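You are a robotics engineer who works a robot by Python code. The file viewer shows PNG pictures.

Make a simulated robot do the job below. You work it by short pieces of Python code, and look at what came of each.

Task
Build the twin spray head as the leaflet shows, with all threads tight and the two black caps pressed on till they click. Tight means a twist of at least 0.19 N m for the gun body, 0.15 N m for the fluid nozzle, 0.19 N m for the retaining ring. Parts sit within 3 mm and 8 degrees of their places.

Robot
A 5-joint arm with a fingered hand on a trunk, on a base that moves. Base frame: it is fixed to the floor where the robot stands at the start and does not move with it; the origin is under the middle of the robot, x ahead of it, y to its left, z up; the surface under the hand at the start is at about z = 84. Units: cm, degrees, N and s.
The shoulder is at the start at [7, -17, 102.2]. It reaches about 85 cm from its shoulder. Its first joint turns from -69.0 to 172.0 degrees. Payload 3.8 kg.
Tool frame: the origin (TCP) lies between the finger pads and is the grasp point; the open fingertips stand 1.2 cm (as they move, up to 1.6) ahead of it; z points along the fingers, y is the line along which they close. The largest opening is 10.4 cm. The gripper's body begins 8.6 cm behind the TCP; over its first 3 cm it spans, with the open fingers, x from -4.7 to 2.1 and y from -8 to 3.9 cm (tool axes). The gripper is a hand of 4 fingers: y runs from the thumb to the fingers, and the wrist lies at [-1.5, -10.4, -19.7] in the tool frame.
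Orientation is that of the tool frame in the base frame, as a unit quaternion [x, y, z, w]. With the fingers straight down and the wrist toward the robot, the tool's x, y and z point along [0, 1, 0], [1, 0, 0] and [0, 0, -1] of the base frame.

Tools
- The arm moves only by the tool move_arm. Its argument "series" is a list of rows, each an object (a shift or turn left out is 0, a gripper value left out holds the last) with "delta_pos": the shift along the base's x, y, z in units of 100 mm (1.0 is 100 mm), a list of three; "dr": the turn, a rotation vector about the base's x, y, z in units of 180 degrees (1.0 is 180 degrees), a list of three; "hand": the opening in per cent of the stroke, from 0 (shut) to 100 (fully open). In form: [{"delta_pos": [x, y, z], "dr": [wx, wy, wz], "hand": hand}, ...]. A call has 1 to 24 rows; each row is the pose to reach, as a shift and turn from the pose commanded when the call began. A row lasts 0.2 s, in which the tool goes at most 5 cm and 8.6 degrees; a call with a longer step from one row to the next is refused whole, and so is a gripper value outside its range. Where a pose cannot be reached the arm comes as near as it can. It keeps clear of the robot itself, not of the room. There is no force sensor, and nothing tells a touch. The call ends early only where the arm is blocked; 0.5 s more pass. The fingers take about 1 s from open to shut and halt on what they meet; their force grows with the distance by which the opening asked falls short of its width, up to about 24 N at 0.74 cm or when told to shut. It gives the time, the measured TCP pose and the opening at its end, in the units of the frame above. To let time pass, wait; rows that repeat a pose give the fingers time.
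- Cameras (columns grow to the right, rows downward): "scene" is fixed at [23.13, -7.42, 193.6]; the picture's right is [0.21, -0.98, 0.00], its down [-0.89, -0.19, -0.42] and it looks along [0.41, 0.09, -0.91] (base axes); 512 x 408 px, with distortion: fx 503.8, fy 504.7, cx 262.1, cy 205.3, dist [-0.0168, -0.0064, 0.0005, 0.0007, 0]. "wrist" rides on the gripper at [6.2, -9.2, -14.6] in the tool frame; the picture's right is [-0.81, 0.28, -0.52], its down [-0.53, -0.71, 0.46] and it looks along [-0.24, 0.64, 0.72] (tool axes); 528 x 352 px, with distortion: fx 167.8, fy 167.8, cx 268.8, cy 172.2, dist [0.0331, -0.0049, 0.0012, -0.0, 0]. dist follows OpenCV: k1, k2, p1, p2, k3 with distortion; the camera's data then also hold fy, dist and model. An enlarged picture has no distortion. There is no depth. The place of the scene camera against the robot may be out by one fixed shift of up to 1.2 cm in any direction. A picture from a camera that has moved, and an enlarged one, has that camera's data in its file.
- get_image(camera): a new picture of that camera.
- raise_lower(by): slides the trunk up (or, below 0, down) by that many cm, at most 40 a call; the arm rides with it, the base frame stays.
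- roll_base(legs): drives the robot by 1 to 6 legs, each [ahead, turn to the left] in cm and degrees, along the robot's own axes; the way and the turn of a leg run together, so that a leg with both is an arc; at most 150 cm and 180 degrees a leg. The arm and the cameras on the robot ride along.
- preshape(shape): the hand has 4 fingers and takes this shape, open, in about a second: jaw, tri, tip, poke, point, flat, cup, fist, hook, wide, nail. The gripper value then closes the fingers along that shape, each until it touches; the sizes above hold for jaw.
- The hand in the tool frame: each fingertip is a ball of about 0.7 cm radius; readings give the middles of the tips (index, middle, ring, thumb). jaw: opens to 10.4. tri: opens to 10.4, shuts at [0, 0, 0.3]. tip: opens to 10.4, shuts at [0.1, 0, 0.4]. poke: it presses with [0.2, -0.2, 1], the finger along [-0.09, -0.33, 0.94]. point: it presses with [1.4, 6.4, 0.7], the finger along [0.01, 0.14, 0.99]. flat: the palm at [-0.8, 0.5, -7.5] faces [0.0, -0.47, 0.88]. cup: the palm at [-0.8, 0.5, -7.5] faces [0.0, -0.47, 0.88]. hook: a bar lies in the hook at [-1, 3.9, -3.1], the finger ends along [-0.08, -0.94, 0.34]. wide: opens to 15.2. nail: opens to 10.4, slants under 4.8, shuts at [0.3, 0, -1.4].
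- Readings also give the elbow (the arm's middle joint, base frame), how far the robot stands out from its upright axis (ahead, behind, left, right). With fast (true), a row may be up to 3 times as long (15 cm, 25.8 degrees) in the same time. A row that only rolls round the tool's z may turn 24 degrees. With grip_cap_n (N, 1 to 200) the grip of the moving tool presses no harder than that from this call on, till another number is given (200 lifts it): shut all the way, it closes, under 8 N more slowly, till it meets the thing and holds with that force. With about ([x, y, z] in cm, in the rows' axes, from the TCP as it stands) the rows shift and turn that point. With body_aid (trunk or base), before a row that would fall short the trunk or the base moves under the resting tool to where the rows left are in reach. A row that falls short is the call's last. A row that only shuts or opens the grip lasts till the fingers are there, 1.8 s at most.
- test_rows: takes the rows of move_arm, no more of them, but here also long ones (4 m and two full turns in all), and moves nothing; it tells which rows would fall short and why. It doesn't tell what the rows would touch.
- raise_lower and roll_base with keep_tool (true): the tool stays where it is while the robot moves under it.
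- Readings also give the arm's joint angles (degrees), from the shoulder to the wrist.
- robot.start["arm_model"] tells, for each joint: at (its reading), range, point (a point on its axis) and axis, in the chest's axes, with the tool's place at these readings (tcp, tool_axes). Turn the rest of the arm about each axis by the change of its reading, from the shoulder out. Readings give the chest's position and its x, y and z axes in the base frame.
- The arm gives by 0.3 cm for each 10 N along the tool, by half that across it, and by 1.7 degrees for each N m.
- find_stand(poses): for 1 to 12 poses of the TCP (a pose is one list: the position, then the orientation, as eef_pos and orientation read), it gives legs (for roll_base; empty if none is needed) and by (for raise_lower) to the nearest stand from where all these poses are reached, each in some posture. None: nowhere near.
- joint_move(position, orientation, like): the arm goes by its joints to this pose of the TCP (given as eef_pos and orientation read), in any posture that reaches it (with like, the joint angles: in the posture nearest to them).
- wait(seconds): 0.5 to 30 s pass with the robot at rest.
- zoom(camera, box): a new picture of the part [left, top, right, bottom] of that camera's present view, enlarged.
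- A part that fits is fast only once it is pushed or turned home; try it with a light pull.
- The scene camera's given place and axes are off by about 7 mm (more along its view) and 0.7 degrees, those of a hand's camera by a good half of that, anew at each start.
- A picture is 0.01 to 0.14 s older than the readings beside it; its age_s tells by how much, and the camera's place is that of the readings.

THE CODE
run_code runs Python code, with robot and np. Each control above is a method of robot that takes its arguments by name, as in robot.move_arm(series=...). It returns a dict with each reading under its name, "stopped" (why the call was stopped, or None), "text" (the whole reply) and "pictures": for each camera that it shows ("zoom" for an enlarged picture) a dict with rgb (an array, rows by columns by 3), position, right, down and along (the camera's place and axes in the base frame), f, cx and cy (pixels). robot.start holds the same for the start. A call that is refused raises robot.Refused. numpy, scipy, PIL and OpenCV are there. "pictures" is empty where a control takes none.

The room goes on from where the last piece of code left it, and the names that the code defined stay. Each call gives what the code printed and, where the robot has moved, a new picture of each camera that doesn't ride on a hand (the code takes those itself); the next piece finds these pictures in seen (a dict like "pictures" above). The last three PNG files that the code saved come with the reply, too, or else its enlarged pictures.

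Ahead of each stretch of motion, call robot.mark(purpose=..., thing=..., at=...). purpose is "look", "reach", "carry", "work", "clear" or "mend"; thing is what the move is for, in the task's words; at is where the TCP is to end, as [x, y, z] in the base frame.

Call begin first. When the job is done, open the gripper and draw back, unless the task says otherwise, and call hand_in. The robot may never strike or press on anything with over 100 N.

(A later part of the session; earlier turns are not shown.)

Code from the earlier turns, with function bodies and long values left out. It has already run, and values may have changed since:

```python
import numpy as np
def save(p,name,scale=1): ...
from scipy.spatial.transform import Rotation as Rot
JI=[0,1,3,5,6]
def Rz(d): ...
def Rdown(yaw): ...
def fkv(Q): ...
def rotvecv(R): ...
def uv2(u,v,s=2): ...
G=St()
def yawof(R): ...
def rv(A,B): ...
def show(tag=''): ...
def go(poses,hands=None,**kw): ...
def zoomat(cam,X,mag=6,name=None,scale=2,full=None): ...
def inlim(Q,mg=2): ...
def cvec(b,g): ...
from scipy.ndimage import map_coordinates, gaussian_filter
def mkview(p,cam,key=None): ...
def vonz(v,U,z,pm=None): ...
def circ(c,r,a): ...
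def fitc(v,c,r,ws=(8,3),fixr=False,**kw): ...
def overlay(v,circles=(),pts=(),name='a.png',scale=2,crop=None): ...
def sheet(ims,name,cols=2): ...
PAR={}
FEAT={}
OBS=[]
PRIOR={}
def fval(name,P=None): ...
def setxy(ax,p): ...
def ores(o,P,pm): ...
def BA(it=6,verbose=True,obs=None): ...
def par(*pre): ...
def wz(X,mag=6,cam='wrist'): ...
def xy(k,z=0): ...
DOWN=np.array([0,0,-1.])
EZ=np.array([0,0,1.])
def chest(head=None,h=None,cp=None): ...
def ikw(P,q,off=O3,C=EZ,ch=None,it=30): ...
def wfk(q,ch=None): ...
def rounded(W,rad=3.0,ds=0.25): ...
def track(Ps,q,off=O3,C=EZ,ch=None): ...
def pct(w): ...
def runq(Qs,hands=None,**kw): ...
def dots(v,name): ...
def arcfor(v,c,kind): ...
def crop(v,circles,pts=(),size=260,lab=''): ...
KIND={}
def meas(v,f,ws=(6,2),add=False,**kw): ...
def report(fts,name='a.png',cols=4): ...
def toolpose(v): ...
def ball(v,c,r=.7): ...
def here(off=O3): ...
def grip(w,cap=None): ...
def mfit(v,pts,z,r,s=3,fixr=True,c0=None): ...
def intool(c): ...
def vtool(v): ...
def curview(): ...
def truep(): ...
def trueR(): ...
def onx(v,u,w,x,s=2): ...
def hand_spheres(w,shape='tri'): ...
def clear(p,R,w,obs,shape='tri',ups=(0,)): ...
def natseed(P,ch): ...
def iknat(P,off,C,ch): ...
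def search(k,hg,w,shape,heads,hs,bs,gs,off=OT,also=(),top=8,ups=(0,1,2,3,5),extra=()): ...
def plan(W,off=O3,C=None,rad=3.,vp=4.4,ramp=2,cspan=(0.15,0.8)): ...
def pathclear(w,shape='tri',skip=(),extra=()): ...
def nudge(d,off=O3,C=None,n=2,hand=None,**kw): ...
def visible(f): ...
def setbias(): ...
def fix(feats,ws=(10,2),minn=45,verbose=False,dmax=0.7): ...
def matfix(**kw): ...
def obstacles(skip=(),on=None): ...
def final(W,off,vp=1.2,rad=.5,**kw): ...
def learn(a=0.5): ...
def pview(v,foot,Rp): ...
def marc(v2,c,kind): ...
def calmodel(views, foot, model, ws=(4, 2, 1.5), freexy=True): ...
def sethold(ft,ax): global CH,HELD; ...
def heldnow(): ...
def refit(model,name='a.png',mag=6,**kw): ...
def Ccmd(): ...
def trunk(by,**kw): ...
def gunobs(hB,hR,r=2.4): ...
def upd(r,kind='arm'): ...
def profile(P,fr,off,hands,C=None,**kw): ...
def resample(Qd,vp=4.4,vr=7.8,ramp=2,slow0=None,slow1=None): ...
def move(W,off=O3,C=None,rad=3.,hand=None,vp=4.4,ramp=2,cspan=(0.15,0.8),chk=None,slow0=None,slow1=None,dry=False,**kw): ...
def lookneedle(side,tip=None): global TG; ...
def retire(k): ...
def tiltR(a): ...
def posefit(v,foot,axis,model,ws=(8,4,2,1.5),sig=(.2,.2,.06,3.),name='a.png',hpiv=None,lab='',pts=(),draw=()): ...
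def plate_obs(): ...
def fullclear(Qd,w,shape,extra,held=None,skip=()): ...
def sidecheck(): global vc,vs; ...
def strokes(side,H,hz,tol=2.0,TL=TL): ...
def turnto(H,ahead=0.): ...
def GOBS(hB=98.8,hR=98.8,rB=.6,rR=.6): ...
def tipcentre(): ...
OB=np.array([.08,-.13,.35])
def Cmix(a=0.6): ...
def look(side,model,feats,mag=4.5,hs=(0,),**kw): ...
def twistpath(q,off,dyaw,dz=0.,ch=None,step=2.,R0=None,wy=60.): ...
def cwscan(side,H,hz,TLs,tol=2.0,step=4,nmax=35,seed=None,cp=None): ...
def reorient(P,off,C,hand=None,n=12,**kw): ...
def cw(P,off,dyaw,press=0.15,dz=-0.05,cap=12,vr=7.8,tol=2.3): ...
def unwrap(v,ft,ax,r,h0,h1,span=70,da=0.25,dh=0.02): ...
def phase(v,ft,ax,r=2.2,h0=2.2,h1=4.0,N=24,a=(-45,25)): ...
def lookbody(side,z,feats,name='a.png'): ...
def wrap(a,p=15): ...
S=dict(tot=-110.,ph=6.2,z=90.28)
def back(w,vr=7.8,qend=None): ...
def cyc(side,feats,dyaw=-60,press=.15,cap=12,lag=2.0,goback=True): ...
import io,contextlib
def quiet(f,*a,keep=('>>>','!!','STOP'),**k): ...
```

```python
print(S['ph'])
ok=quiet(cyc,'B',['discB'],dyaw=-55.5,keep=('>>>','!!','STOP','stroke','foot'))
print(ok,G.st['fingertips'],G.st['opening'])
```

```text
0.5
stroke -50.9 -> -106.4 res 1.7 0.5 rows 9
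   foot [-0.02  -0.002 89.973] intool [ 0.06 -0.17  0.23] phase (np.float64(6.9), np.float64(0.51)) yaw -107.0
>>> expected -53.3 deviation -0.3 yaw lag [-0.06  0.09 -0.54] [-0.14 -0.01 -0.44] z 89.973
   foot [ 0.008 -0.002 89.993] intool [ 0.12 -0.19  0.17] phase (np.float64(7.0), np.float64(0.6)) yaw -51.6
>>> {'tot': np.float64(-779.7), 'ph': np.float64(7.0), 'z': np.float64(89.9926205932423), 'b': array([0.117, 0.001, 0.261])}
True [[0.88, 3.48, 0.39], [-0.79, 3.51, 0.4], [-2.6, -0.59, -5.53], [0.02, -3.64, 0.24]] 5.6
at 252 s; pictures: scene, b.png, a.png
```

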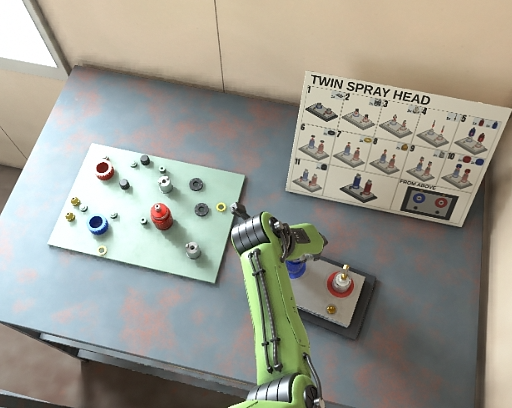

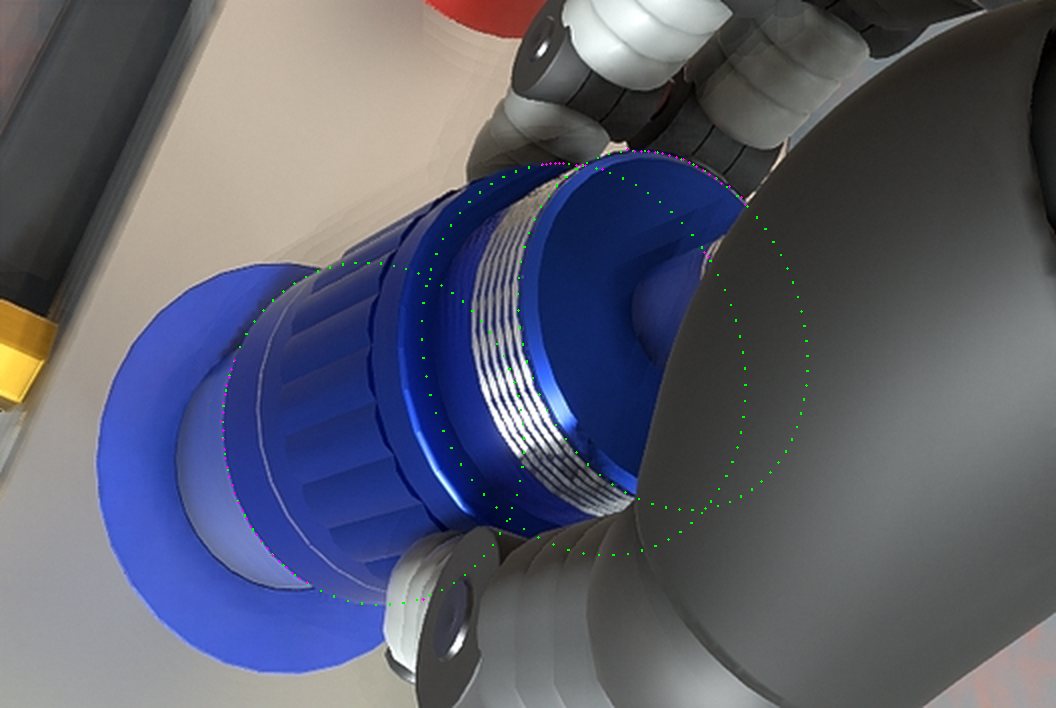

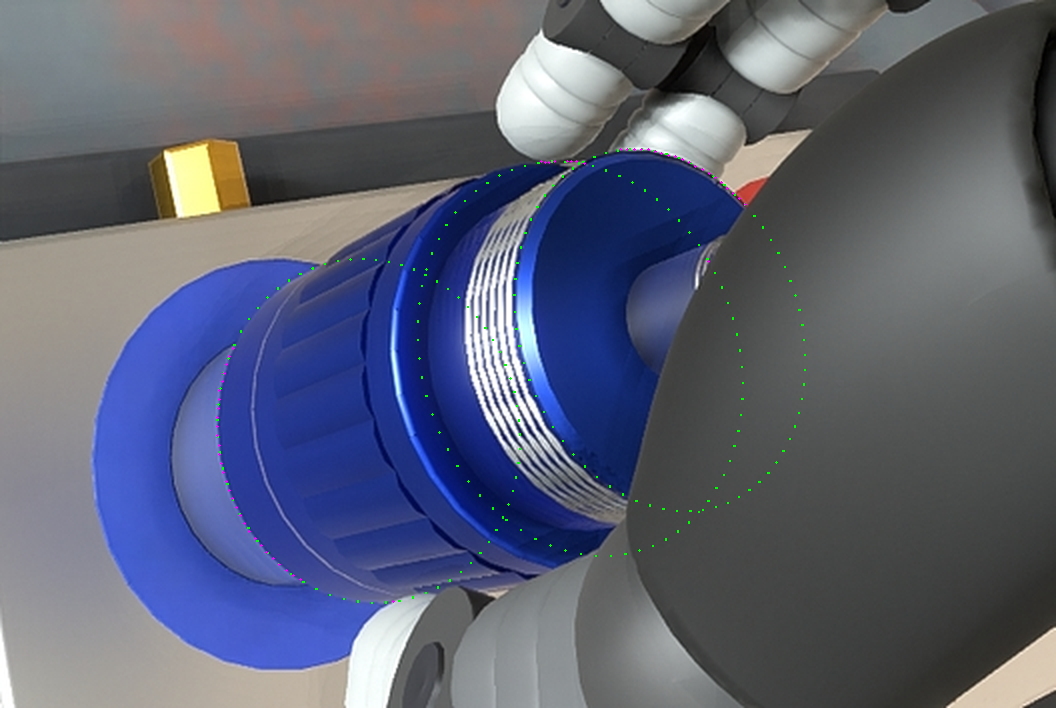

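```python
TLs=[(b/2,g) for b in range(4,16,1) for g in range(0,11,1)]
for tol in (2.5,3,3.5):
    o=cwscan('B',G.head,54.4,TLs,tol=tol,step=2,nmax=60);print(tol,[(int(x[0]),tuple(map(float,x[1])),x[2],float(x[3])) for x in sorted(o,key=lambda x:-x[0])[:6]])
q=G.qc
for b,g in((5,4),(5,7),(4.5,6),(5,9)):
    q1,e=ikw(xy('B',93.6)-S['b'],G.qc,OB,cvec(b,g));Qd,res=twistpath(q1,OB,-96)
    print(b,g,round(yawof(wfk(q1)[1])),res[::4].round(1),Qd[-1].round(0),len(Qd))
```

```text
2.5 [(76, (4.0, 1.0), -51, 2.5), (74, (4.0, 0.0), -53, 2.5), (74, (4.5, 5.0), -45, 2.4), (74, (5.0, 7.0), -42, 2.3), (74, (5.5, 9.0), -38, 2.4), (74, (6.0, 10.0), -37, 2.5)]
3 [(84, (3.5, 1.0), -48, 3.0), (82, (3.5, 0.0), -50, 3.0), (82, (4.0, 5.0), -42, 2.9), (82, (4.5, 7.0), -39, 2.8), (82, (5.0, 9.0), -36, 2.8), (82, (5.5, 10.0), -35, 2.9)]
3.5 [(96, (3.0, 1.0), -46, 3.5), (96, (3.5, 5.0), -40, 3.4), (96, (4.0, 7.0), -37, 3.4), (96, (4.5, 9.0), -33, 3.3), (94, (5.0, 10.0), -32, 3.3), (92, (3.0, 0.0), -47, 3.5)]
5 4 -51 [0.  0.9 1.4 1.7 1.6 1.2 0.4 0.6 2.  3.5 5. ] [ 44.  27.  15. -95. 137.] 43
5 7 -42 [0.  1.  1.7 2.2 2.2 2.  1.4 0.5 0.7 2.1 3.6 4.5] [ 44.  28.  14. -94. 131.] 45
4.5 6 -42 [0.  1.1 1.9 2.4 2.5 2.3 1.8 1.  0.2 1.6 3.1 4.4] [ 45.  27.  13. -94. 133.] 46
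5 9 -36 [0.  1.2 2.  2.6 2.8 2.7 2.2 1.5 0.4 0.9 2.4 3.8] [ 47.  28.   9. -91. 127.] 47
at 252 s; pictures: none, as the robot has not moved
```

```python
def cyc(side,feats,dyaw=-60,press=.12,cap=12,lag=2.0,goback=True,Cn=None,tol=3.3,hg=3.65):
    y0=yawof(trueR());C=G.cmd[1].T@DOWN if Cn is None else Cn;G.bias=S['b'].copy()
    cw(xy(side,S['z']+hg),OB,dyaw,press=press,cap=cap,tol=tol)
    ft,ax=lookbody(side,S['z'],feats,'b.png');ph=phase(G.v,ft,ax)[0];ex=yawof(trueR())-y0+lag;d=wrap(ph-S['ph']-ex)
    print('>>> expected',round(ex,1),'deviation',round(d,1),'dphase',round(wrap(ph-S['ph']),1),'yaw lag',rv(trueR(),G.cmd[1]).round(2),rv(G.R,G.cmd[1]).round(2),'z',ft[2].round(3),'tips',np.array(G.st['fingertips'])[[0,1,3],0])
    S['ph']=ph;S['tot']+=ex+d;S['C']=C
    if abs(d)>2.7 or not goback: return False
    goback_(side,feats,C,ft[2],hg);return True
def goback_(side,feats,C,z,hg=3.65):
    back(5.6,qend=ikw(xy(side,z+hg)-S['b'],G.tw0,OB,C)[0]);ft,ax=lookbody(side,S['z'],feats);S['z']=float(ft[2]);S['ph']=float(phase(G.v,ft,ax)[0]);S['b']=S['b']*.7+.3*G.bias;print('>>> tot %.0f z %.3f ph %.1f t %.0f'%(S['tot'],S['z'],S['ph'],G.st['time_s']))
KP=('>>>','!!','STOP','stroke')
ok=quiet(cyc,'B',['discB'],dyaw=-69,Cn=cvec(3.6,1.5),keep=KP)
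for i in range(2):
    if not ok: break
    ok=quiet(cyc,'B',['discB'],dyaw=-84,keep=KP)
```

```text
stroke -50.8 -> -119.9 res 2.8 2.8 rows 11
>>> expected -66.5 deviation -0.3 dphase -6.8 yaw lag [ 0.09  0.14 -0.16] [0.01 0.04 0.07] z 89.96 tips [ 0.94 -0.99 -0.01]
>>> tot -846 z 89.991 ph 15.0 t 259
stroke -47.8 -> -131.8 res 3.2 3.2 rows 13
>>> expected -81.4 deviation 2.9 dphase -3.5 yaw lag [ 0.21 -0.13 -0.  ] [ 0.18 -0.19 -0.  ] z 89.935 tips [ 0.88 -0.9  -0.1 ]
at 263 s; pictures: scene, a.png, b.png
```

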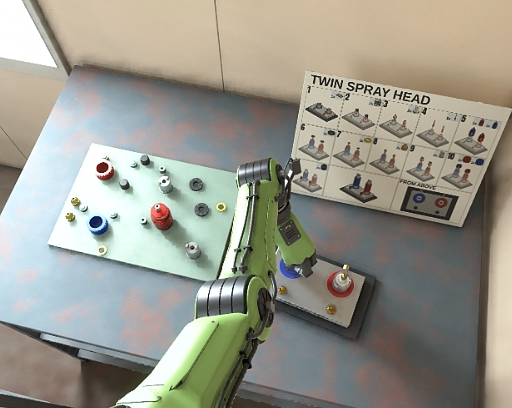

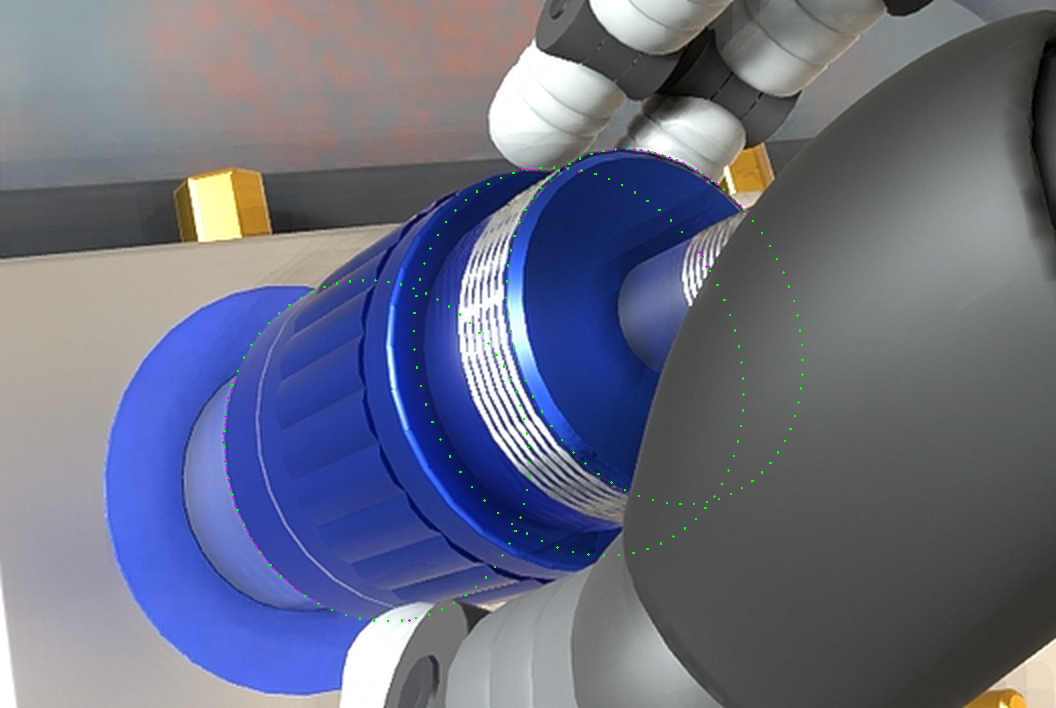

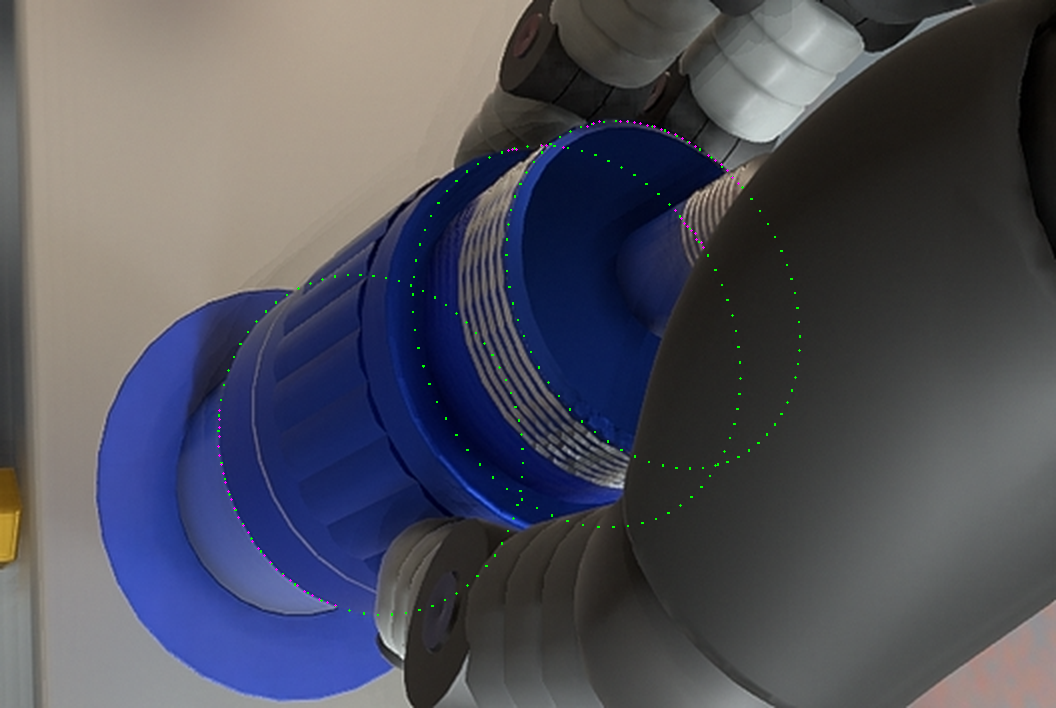

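```python
quiet(goback_,'B',['discB'],S['C'],89.93)
ok=quiet(cyc,'B',['discB'],dyaw=-71.5,lag=3.5,keep=KP)
```

```text
>>> tot -925 z 89.938 ph 11.4 t 267
stroke -47.7 -> -119.2 res 2.9 0.7 rows 12
>>> expected -67.6 deviation -2.1 dphase 5.3 yaw lag [ 0.08  0.01 -0.34] [-0.13  0.05 -0.12] z 89.901 tips [ 0.92 -0.91 -0.02]
>>> tot -995 z 89.951 ph 1.8 t 274
at 274 s; pictures: scene, b.png, a.png
```

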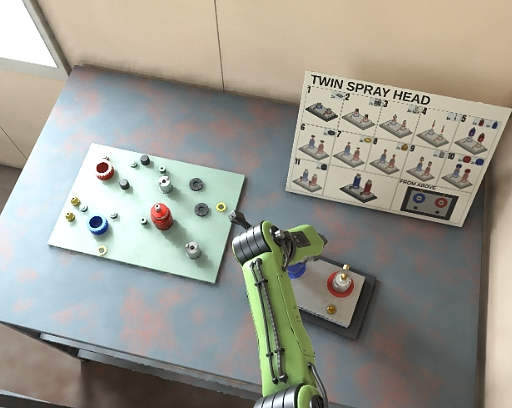

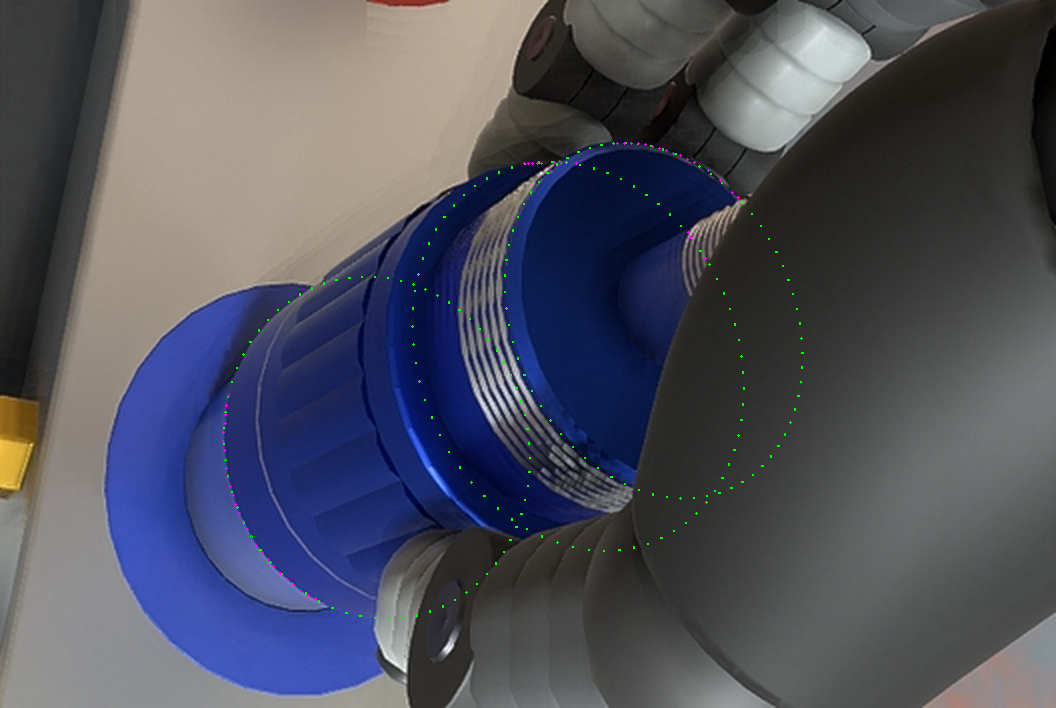

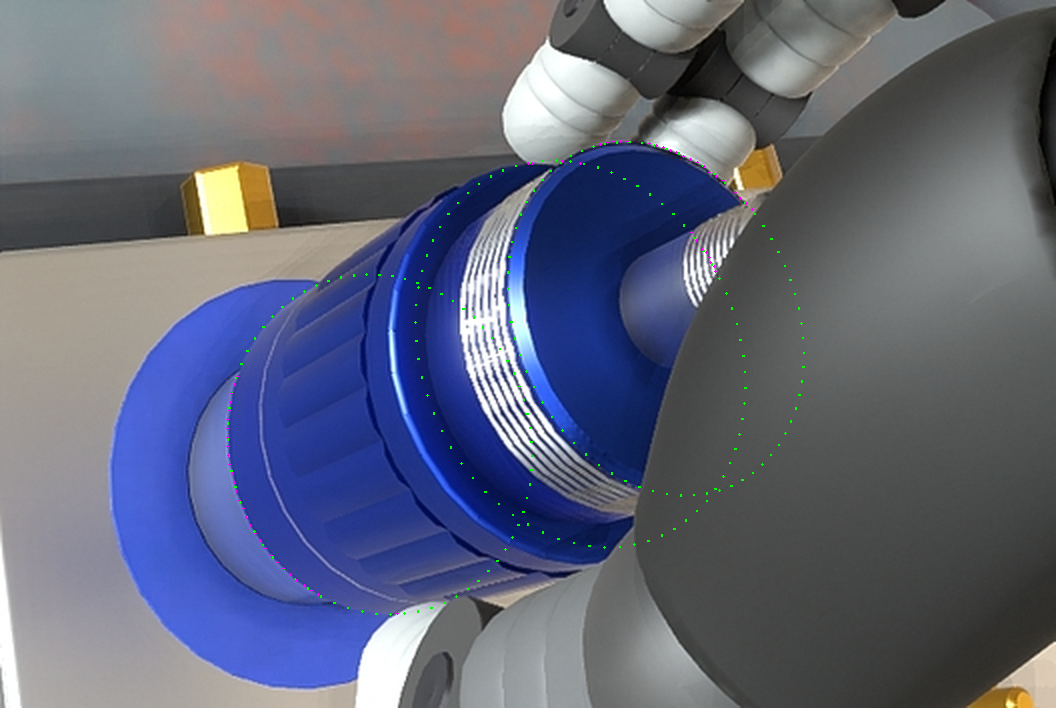

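```python
def cyc(side,feats,dyaw=-60,press=.12,cap=12,lag=2.0,goback=True,Cn=None,tol=3.5,hg=3.65,dmax=3.5):
    y0=yawof(trueR());C=G.cmd[1].T@DOWN if Cn is None else Cn;G.bias=S['b'].copy()
    cw(xy(side,S['z']+hg),OB,dyaw,press=press,cap=cap,tol=tol)
    ft,ax=lookbody(side,S['z'],feats,'b.png');ph=phase(G.v,ft,ax)[0];ex=yawof(trueR())-y0+lag;d=wrap(ph-S['ph']-ex)
    lg=(rv(trueR(),G.cmd[1])[2]+rv(G.R,G.cmd[1])[2])/2
    print('>>> expected',round(ex,1),'deviation',round(d,1),'dphase',round(wrap(ph-S['ph']),1),'yaw lag %.2f'%lg,'z',ft[2].round(3),'tips',np.array(G.st['fingertips'])[[0,1,3],0],'q5',(G.q-G.qc)[4].round(2))
    dp=wrap(ph-S['ph']);S['ph']=ph;S['tot']+=ex+d;S['C']=C;S['ze']=float(ft[2])
    if abs(d)>dmax or abs(dp)<1.5 or lg>0.25 or not goback: return False
    goback_(side,feats,C,ft[2],hg);return True
for i in range(4):
    ok=quiet(cyc,'B',['discB'],dyaw=-85,lag=3,keep=KP)
    if not ok: break
```

```text
stroke -47.7 -> -132.7 res 3.4 3.4 rows 13
>>> expected -81.8 deviation -1.8 dphase 6.4 yaw lag -0.39 z 89.856 tips [ 0.95 -0.98  0.04] q5 -0.27
>>> tot -1078 z 89.875 ph 7.9 t 282
stroke -47.5 -> -132.5 res 3.3 3.3 rows 13
>>> expected -81.6 deviation -1.8 dphase 6.6 yaw lag -0.29 z 89.855 tips [ 0.89 -0.93 -0.13] q5 -0.12
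>>> tot -1162 z 89.844 ph 14.3 t 290
stroke -47.3 -> -132.3 res 3.2 3.2 rows 13
>>> expected -81.4 deviation 3.0 dphase -3.4 yaw lag -0.30 z 89.793 tips [ 0.95 -0.91 -0.13] q5 -0.37
>>> tot -1240 z 89.810 ph 10.4 t 298
stroke -47.6 -> -132.6 res 3.2 3.2 rows 13
>>> expected -81.7 deviation -0.0 dphase -6.7 yaw lag 0.07 z 89.767 tips [ 0.84 -0.79  0.02] q5 -0.39
>>> tot -1322 z 89.764 ph 3.4 t 306
at 306 s; pictures: scene, b.png, a.png
```

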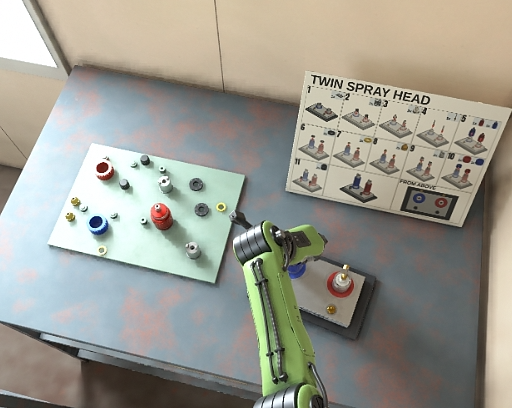

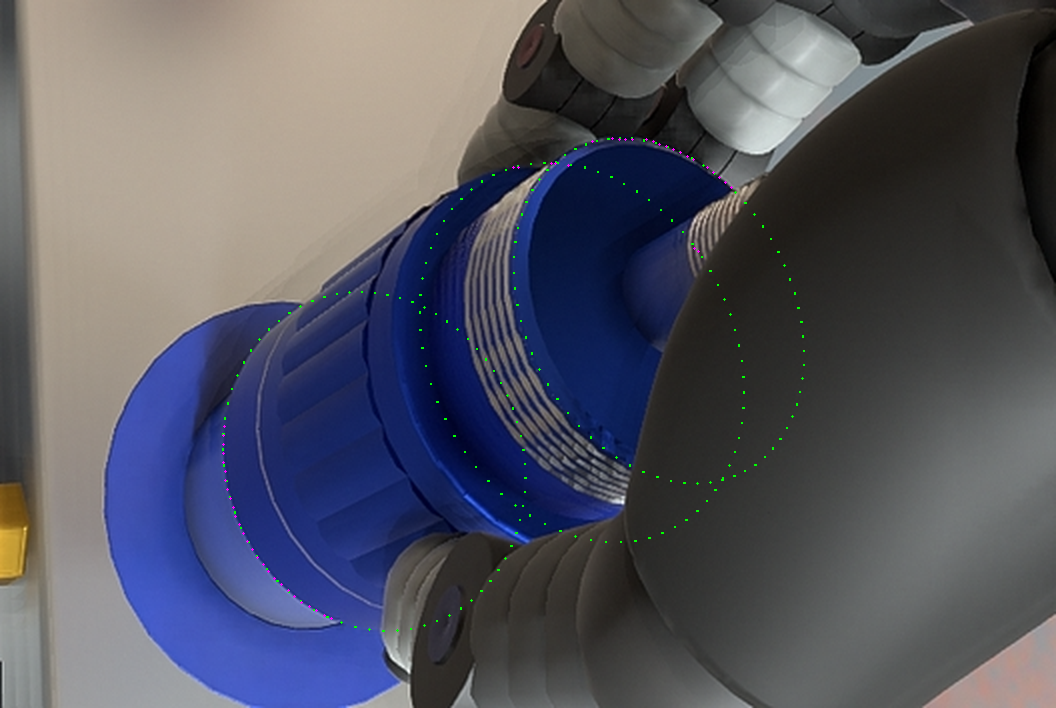

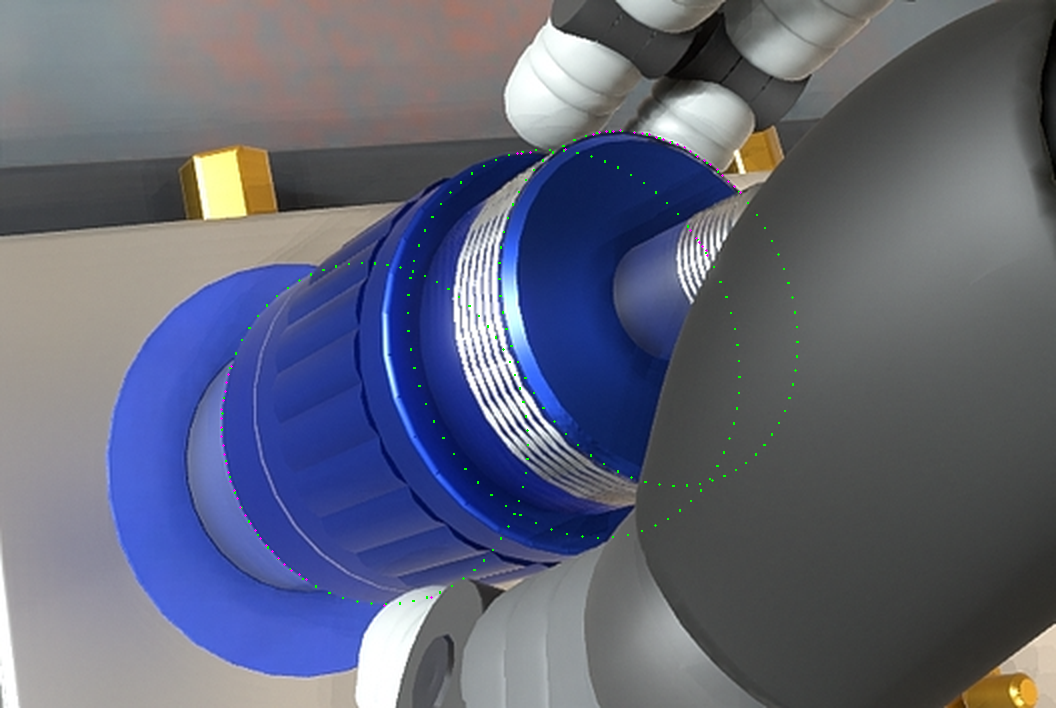

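```python
for i in range(4):
    ok=quiet(cyc,'B',['discB'],dyaw=-85,lag=3,keep=KP)
    if not ok: break
```

```text
stroke -47.4 -> -132.4 res 3.2 3.2 rows 13
>>> expected -81.7 deviation -1.2 dphase 7.1 yaw lag -0.46 z 89.756 tips [ 0.98 -0.87 -0.04] q5 0.17
>>> tot -1405 z 89.765 ph 9.2 t 314
stroke -47.6 -> -132.6 res 3.2 3.2 rows 13
>>> expected -81.4 deviation 5.9 dphase -0.5 yaw lag -0.21 z 89.592 tips [ 0.82 -0.93 -0.12] q5 -0.15
at 318 s; pictures: scene, a.png, b.png
```

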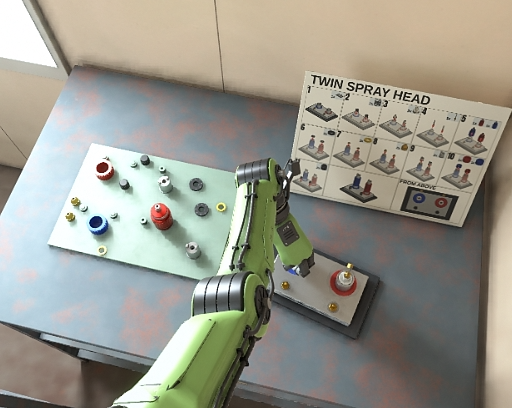

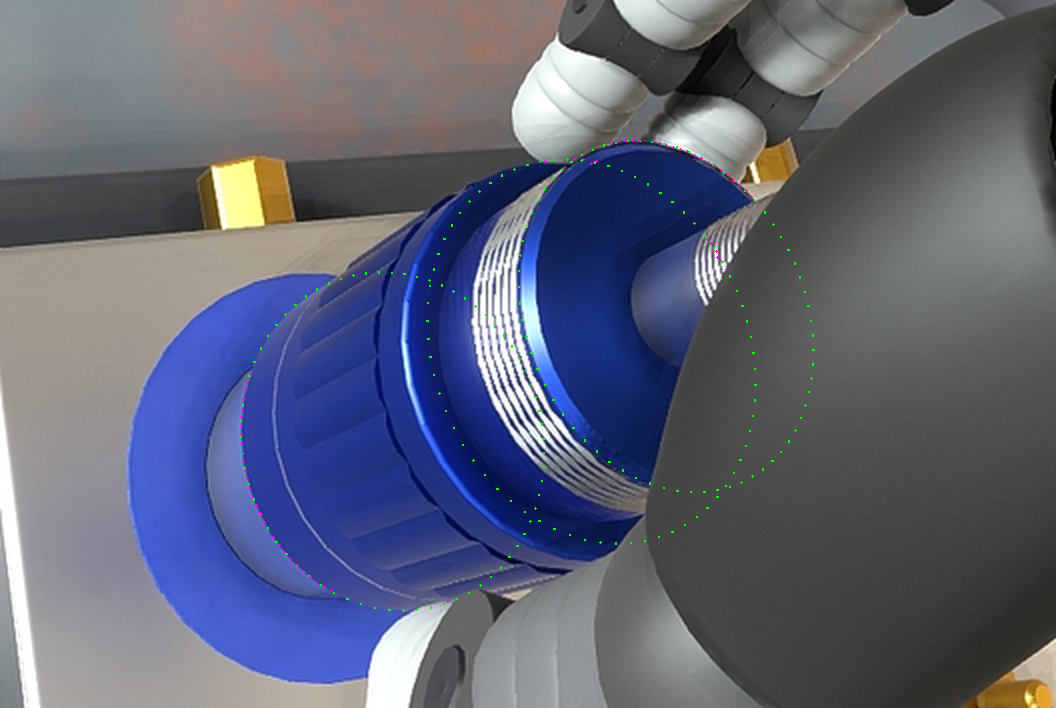

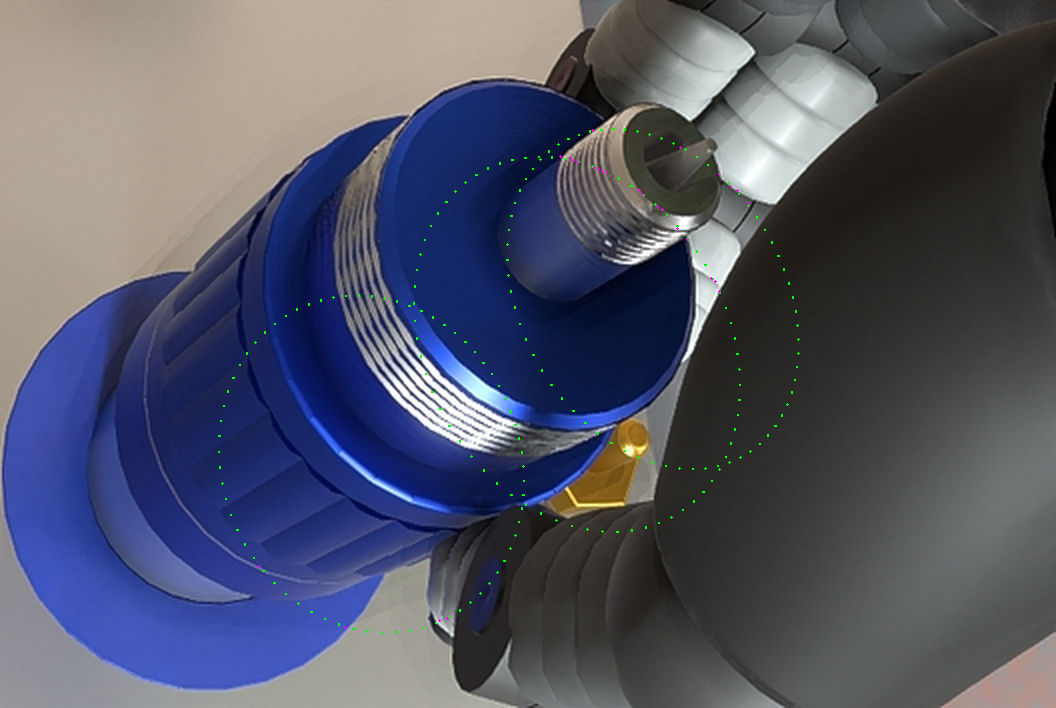

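```python
print(G.out)
save(G.full,'a.png',2)
SC2=robot.get_image(camera='scene')['pictures']['scene']
z1=zoomat('scene',np.array([57,-11,87.]),3.5,full=SC2);v1=mkview(z1,'scene')
overlay(v1,[fval('discB'),fval('discR'),(xy('pinB',PAR['zplate']),.8),(xy('pinR',PAR['zplate']),.8)],name='b.png')
print([k for k in FEAT if '@' not in k])
print({k:round(v,3) for k,v in PAR.items() if 'old' not in k})
```

```text
stroke -47.6 -> -132.6 res 3.2 3.2 rows 13
 t=318.3 p=[59.16 -5.64 93.64] yaw=-132.8 z=[-0.014  0.02  -1.   ] open=3.02 q=[  33.3   26.3   34.9 -101.5  139.5] chest=[  1.113  16.69  148.276] head=28.44 | meas-fk [-0.152  0.039  0.09 ] [ 0.05 -0.01 -0.16] | meas-cmd [-0.199  0.32   0.263] [ 0.22  0.44 -0.23]
fix [] no ['discB']
bias [-0.053  0.323  0.163] rot [ 0.11  0.37 -0.2 ] q-qc [ 0.33 -0.13 -0.14 -0.56 -0.15] vc [0. 0. 0.]
 moved [ 0.052  0.043 -0.173] piv [ 0.004  0.004 -0.174] axis [-0.012 -0.01   1.   ] tilt 0.9 inliers [6, 4, 17] []
   foot [ 0.052  0.043 89.592] intool [0.39 0.03 0.24] phase (np.float64(8.7), np.float64(0.18)) yaw -132.8
>>> expected -81.4 deviation 5.9 dphase -0.5 yaw lag -0.21 z 89.592 tips [ 0.82 -0.93 -0.12] q5 -0.15

['c1', 'c2', 'c3', 'c4', 'k1', 'k3', 'k4', 'pinB', 'pinR', 'discB', 'discR', 'boreB', 'boreR', 'disc1O', 'disc2O', 'seal1O', 'seal2O', 'spr1T', 'spr2T', 'pis1T', 'pis2T', 'ndl1T', 'ndl2T', 'bodyRT', 'bodyBT', 'disc1T', 'disc2T', 'seal1T', 'seal2T', 'noz1T', 'noz2T', 'air1T', 'air2T', 'ringBT', 'ringRT', 'cap1T', 'cap2T', 'pegAT', 'pegBT', 'pegCT', 'pegDT', 'disc1D', 'disc2D', 'seal1B', 'seal2B', 'air1H', 'air2H', 'bodyRH', 'bodyBH', 'ringRI', 'ringBI', 'cap1C', 'cap2C', 'rimB', 'rimR', 'pis1F', 'pis1S', 'pis2F', 'pis2S', 'stemB', 'stemR', 'hold1', 'hold1O', 'hold2O', 'pegAC', 'pegBC', 'pegCC', 'pegDC']
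{'zplate': np.float64(87.418), 'zblack': np.float64(85.112), 'hpin': np.float64(1.776), 'hsock': np.float64(3.287), 'rdisc': np.float64(2.892), 'rbore': np.float64(1.443), 'ztable': 83.0, 'c1.x': np.float64(52.833), 'c1.y': np.float64(-0.174), 'c2.x': np.float64(49.148), 'c2.y': np.float64(-19.632), 'c3.x': np.float64(60.237), 'c3.y': np.float64(-21.702), 'c4.x': np.float64(63.929), 'c4.y': np.float64(-2.239), 'k1.x': np.float64(51.67), 'k1.y': np.float64(2.548), 'k3.x': np.float64(61.478), 'k3.y': np.float64(-24.408), 'k4.x': np.float64(66.079), 'k4.y': np.float64(-0.207), 'pinB.x': np.float64(53.667), 'pinB.y': np.float64(-4.799), 'pinR.x': np.float64(51.604), 'pinR.y': np.float64(-15.596), 'B.x': np.float64(59.565), 'B.y': np.float64(-5.925), 'R.x': np.float64(57.505), 'R.y': np.float64(-16.73), 'zmat': np.float64(84.744), 'hdisc': np.float64(0.678), 'hseal': np.float64(0.45), 'rdO': 1.6, 'rdI': 0.7, 'rsO': np.float64(1.08), 'rsI': 0.62, 'spr1.x': np.float64(64.509), 'spr1.y': np.float64(12.712), 'spr2.x': np.float64(58.34), 'spr2.y': np.float64(21.754), 'pis1.x': np.float64(64.201), 'pis1.y': np.float64(17.642), 'pis2.x': np.float64(77.555), 'pis2.y': np.float64(12.867), 'ndl1.x': np.float64(63.953), 'ndl1.y': np.float64(29.837), 'ndl2.x': np.float64(77.942), 'ndl2.y': np.float64(29.439), 'bodyR.x': np.float64(64.953), 'bodyR.y': np.float64(25.378), 'bodyB.x': np.float64(58.319), 'bodyB.y': np.float64(27.804), 'disc1.x': np.float64(69.613), 'disc1.y': np.float64(17.477), 'disc2.x': np.float64(75.852), 'disc2.y': np.float64(20.396), 'seal1.x': np.float64(71.224), 'seal1.y': np.float64(13.128), 'seal2.x': np.float64(55.219), 'seal2.y': np.float64(37.103), 'noz1.x': np.float64(65.557), 'noz1.y': np.float64(47.238), 'noz2.x': np.float64(61.548), 'noz2.y': np.float64(47.022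), 'air1.x': np.float64(59.015), 'air1.y': np.float64(16.537), 'air2.x': np.float64(73.69), 'air2.y': np.float64(27.325), 'ringB.x': np.float64(60.87), 'ringB.y': np.float64(39.891), 'ringR.x': np.float64(74.712), 'ringR.y': np.float64(43.202), 'cap1.x': np.float64(72.146), 'cap1.y': np.float64(37.205), 'cap2.x': np.float64(79.626), 'cap2.y': np.float64(34.309), 'pegA.x': np.float64(64.181), 'pegA.y': np.float64(37.322), 'pegB.x': np.float64(64.406), 'pegB.y': np.float64(44.818), 'pegC.x': np.float64(78.205), 'pegC.y': np.float64(36.949), 'pegD.x': np.float64(78.453), 'pegD.y': np.float64(44.409), 'hpis': np.float64(2.812), 'hair': np.float64(3.309), 'hspr': np.float64(2.139), 'hndl': np.float64(7.952), 'hbody': np.float64(8.465), 'hnoz': np.float64(2.183), 'hring': np.float64(2.402), 'hcap': np.float64(1.862), 'hpeg': np.float64(1.123), 'rdot': np.float64(1.35), 'rair': np.float64(0.494), 'rstudI': np.float64(0.296), 'rringI': np.float64(1.519), 'rringO': 2.3, 'rcapT': np.float64(0.869), 'rpeg': 0.52, 'rpisT': 0.6, 'rsock': 1.8, 'hpisF': 1.2, 'rpisF': 1.39, 'rpisS': np.float64(0.71), 'hpisO': 0.55, 'hstem': 4.96, 'rpegT': 0.47, 'hpegS': 0.8, 'rpegS': 0.97}
at 318 s; pictures: a.png, b.png
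```

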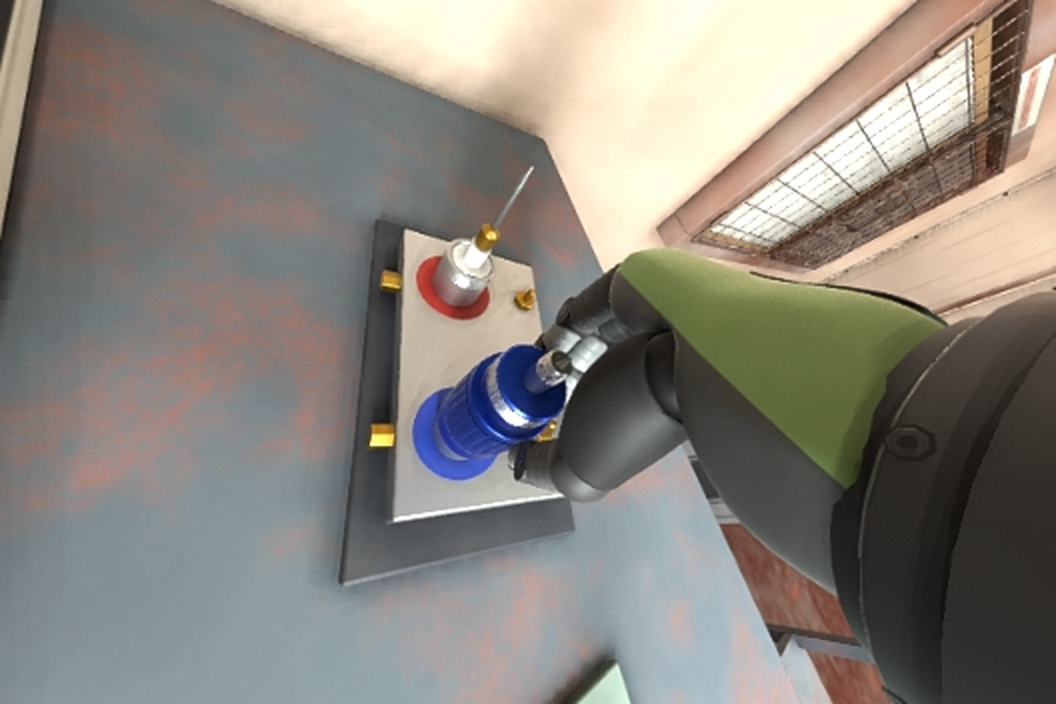

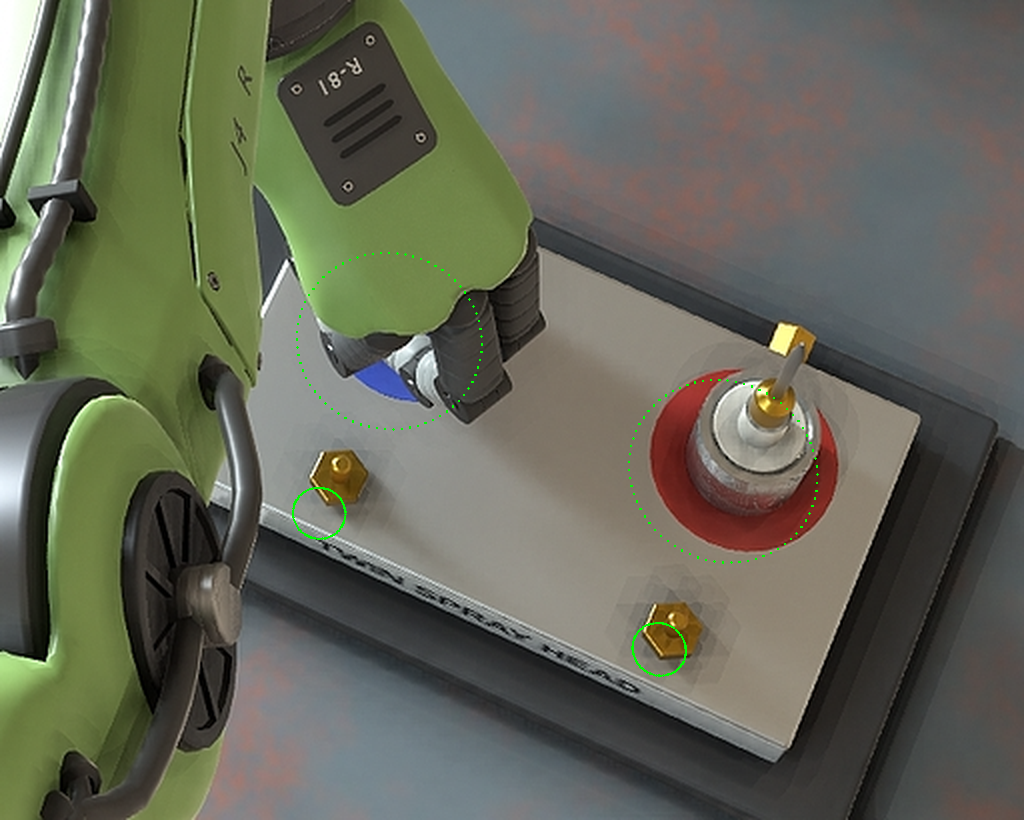

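```python
print(G.st['fingertips'],G.st['opening'])
tR=fitc(v1,fval('discR')[0]+[.5,-.5,0],PAR['rdisc'],ws=(10,3));print(tR['c']-fval('discR')[0],tR['r'],tR['n'],tR['rms'])
for k,u in(('pinB',(341,463)),('pinR',(678,620))):
    X=vonz(v1,np.array([uv2(*u)]),fval(k)[0][2])[0];print(k,X-fval(k)[0])
vB=wz(fval('discB')[0]+[1,-.8,0],5);tB=fitc(vB,fval('discB')[0]+[1.1,-.7,0],PAR['rdisc'],ws=(14,3));print(tB['c']-fval('discB')[0],tB['r'],tB['n'],tB['rms'])
vR=wz(tR['c'],5);tR2=fitc(vR,tR['c'],PAR['rdisc'],ws=(8,3));print(tR2['c']-fval('discR')[0],tR2['r'],tR2['n'],tR2['rms'])
sheet([crop(t['v'],[(t['c'],t['r'])],[t['E']]) for t in(tR,tB,tR2)],'a.png',3)
print(len(OBS),KIND)
```

```text
[[0.82, 2.19, 0.38], [-0.93, 1.61, 0.07], [-2.55, -0.48, -6.48], [-0.12, -2.18, 0.16]] 3.02
[ 0.476 -0.569  0.   ] 2.886733098544633 79 0.21020355315358163
pinB [ 1.158 -0.381  0.   ]
pinR [ 0.51  -0.262  0.   ]
[ 1.252 -0.696  0.   ] 2.874778892256519 60 0.26408105948478944
[ 0.702 -0.508  0.   ] 2.8755169198287964 70 0.24287824071538447
345 {'disc1D': 'dots', 'disc2D': 'dots', 'seal1B': 'near', 'seal2B': 'near', 'pis1F': 'far', 'pis2F': 'far', 'stemB': 'far', 'stemR': 'far'}
at 318 s; pictures: a.png
```

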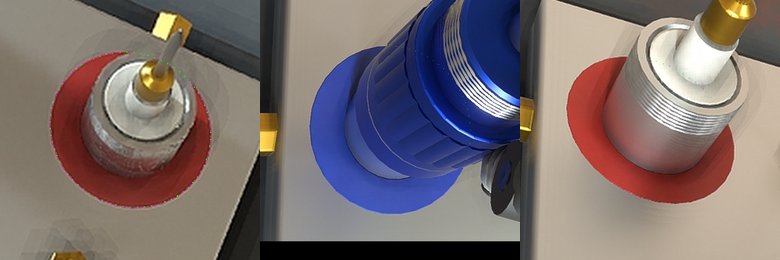

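```python
PLK=['B','R','pinB','pinR','c1','c2','c3','c4','k1','k3','k4']
PL0={k:xy(k)[:2].copy() for k in PLK}
def setplate(Bn,Rn):
    # rigid re-pose of the plate from measured socket centres
    Bn,Rn=np.array(Bn)[:2],np.array(Rn)[:2];d0=PL0['R']-PL0['B'];d=Rn-Bn;th=np.arctan2(d[1],d[0])-np.arctan2(d0[1],d0[0])
    M=Rz(np.degrees(th))[:2,:2];c0=(PL0['B']+PL0['R'])/2;c=(Bn+Rn)/2
    for k in PLK:
        if any(FEAT[o['f']][0]==k for o in OBS):
            retire(k);n=k+'_old%d'%len(G.log)
            for a in'xy':
                if k+'.'+a in PRIOR: PRIOR[n+'.'+a]=PRIOR[k+'.'+a]
        p=c+M@(PL0[k]-c0);setxy(k,p);PRIOR[k+'.x']=(p[0],.02);PRIOR[k+'.y']=(p[1],.02)
    G.pax=np.degrees(np.arctan2(d[1],d[0]))
    print('plate turned %.2f'%np.degrees(th),'B',xy('B')[:2].round(2),'R',xy('R')[:2].round(2),'len err %.3f'%(np.linalg.norm(d)-np.linalg.norm(d0)),'axis %.1f'%G.pax)
setplate(PL0['B']+[1.12,-.68],PL0['R']+[.5,-.56])
def ypath(q,keys,off,n=12,wy=60.):
    # keys: (P_true, yaw, C); least-squares orientation, exact position
    cp,cR=chest();p,R=wfk(q);P0=p+R@off;y0=yawof(R);C0=R.T@DOWN;out=[np.array(q,float)];Q=out[0][None].copy();wt=np.array([50,50,50,20,20,wy])
    K=[np.r_[P0,y0,C0]]+[np.r_[np.array(P)-G.bias,y,C] for P,y,C in keys]
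    D=np.concatenate([np.linspace(a,b,n,endpoint=False) for a,b in zip(K[:-1],K[1:])]+[K[-1][None]])
    pad=n//2;De=np.r_[2*D[0]-D[pad:0:-1],D,2*D[-1]-D[-2:-pad-2:-1]];D=gaussian_filter(De,(n/6,0))[pad:-pad]
    for d in D[1:]:
        Rt=Rdown(d[3])@tiltR(d[4:]).T;Rt=cR.T@Rt;Pt=cR.T@(d[:3]-cp)
        for k in range(8):
            p_,R_,J,_=fkv(Q);o=R_[0]@off;Jp=J[0,:3]+np.cross(J[0,3:].T,o).T
            e=np.r_[Pt-p_[0]-o,rotvecv((Rt@R_[0].T)[None])[0]]*wt;Jw=np.r_[Jp,J[0,3:]]*wt[:,None]
            Q=Q+np.clip(np.degrees(np.linalg.solve(Jw.T@Jw+1e-2*np.eye(5),Jw.T@e)),-10,10)
        if not inlim(Q[0],1): raise RuntimeError(f'limit {Q[0]}')
        out.append(Q[0].copy())
    return np.array(out)
def gun(side,zf,stage='body'):
    x,y=xy(side)[:2];o=[(2.25,4.95),(1.87,6.5),(.62,8.5),(.15,9.0)]
    return [('gun'+side,x,y,r,zf+h) for r,h in o]
ZF=89.73
OBSR=[o for o in GOBS() if o[0][-1]=='R']+[('gunR',*xy('R')[:2],.8,94.)]
G.bias=np.array([.1,0,.25])
Pg=xy('bodyR',PAR['zmat']+3.75)
qa=iknat(Pg+[0,0,7]-G.bias,OB,EZ,chest());qg=iknat(Pg-G.bias,OB,EZ,chest());print(qa,qg,yawof(wfk(qa)[1]),yawof(wfk(qg)[1]))
Pm=np.r_[xy('B')[:2]*.7+Pg[:2]*.3,101.]
qm=iknat(Pm-G.bias,OB,EZ,chest());print(qm,yawof(wfk(qm)[1]))
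Qd=ypath(G.qc,[(xy('B',95.5),-122,EZ),(xy('B',100.6),-90,EZ),(Pm,yawof(wfk(qm)[1]),EZ)],OB)
for q in Qd[::3]: p,R=wfk(q);print(p.round(1),round(yawof(R)),(R.T@DOWN).round(2),q.round(0))
print(fullclear(Qd,7,'tri',gun('B',ZF)+OBSR))
```

```text
plate turned -3.29 B [60.68 -6.61] R [ 58.01 -17.28] len err 0.016 axis -104.1
[ 20.132   6.724  70.996 -54.725  10.537] [ 23.567   5.938  51.228 -38.257   9.077] 17.662759879715914 18.783934514069554
[  1.876  30.508  97.698 -77.838  57.499] -24.08993106510468
[59.4 -5.9 93.4] -133 [0.02 0.01 1.  ] [  33.   26.   35. -101.  140.]
[59.6 -6.1 93.9] -130 [0.01 0.02 1.  ] [  31.   27.   40. -102.  138.]
[59.9 -6.3 94.5] -127 [0.01 0.02 1.  ] [  29.   27.   43. -103.  135.]
[60.2 -6.5 95.1] -125 [0.01 0.03 1.  ] [  28.   28.   47. -104.  133.]
[60.4 -6.6 95.8] -121 [0.01 0.04 1.  ] [  26.   29.   52. -105.  130.]
[60.4 -6.7 96.9] -114 [0.01 0.05 1.  ] [  22.   30.   60. -106.  125.]
[60.5 -6.7 98.1] -106 [0.01 0.06 1.  ] [  19.   31.   67. -107.  119.]
[60.5 -6.7 99.4] -98 [0.   0.06 1.  ] [  15.   32.   74. -107.  113.]
[ 60.6  -6.1 100.4] -88 [-0.    0.06  1.  ] [  12.   33.   81. -105.  106.]
[ 60.9  -4.3 100.8] -73 [-0.01  0.08  1.  ] [   9.   33.   87. -100.   96.]
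[ 61.2  -2.  100.9] -57 [-0.02  0.07  1.  ] [  6.  33.  92. -93.  84.]
[ 61.6   0.4 101. ] -41 [-0.02  0.05  1.  ] [  4.  32.  95. -86.  71.]
[ 61.9   2.9 101.1] -24 [-0.  0.  1.] [  2.  31.  98. -78.  58.]
{'gunB': (1.09, 0.22), 'pin': (3.86, 0.0)}
at 318 s; pictures: none, as the robot has not moved
```

```python
G.bias=np.array([.05,-.05,.28])
Ps=rounded([wfk(Qd[-1])[0]+wfk(Qd[-1])[1]@OB+G.bias,Pg+[-.3,-3,10.5],Pg+[0,0,7.5],Pg],3.5)-G.bias
Q2=track(Ps,Qd[-1],OB,EZ)
Qall=np.r_[Qd,Q2[1:]]
print(fullclear(Qall,6.6,'tri',gun('B',ZF)+OBSR))
Qs=resample(Qall,slow0=(1.5,1.2),slow1=(1.5,1.0));print(len(Qs))
robot.mark(purpose='clear',thing='blue gun body',at=[float(x) for x in Pm])
go([G.cmd],[pct(7.2)])
n1=int(np.argmin(np.linalg.norm(Qs-Qd[-1],axis=1)))+1;print(n1)
G.QsR=Qs;G.n1=n1
```

```text
{'bodyR': (0.4, 0.99), 'gunB': (0.89, 0.05), 'air2': (2.08, 0.99), 'table': (3.34, 0.99), 'pin': (3.81, 0.0)}
26
15
at 320 s; pictures: scene
```

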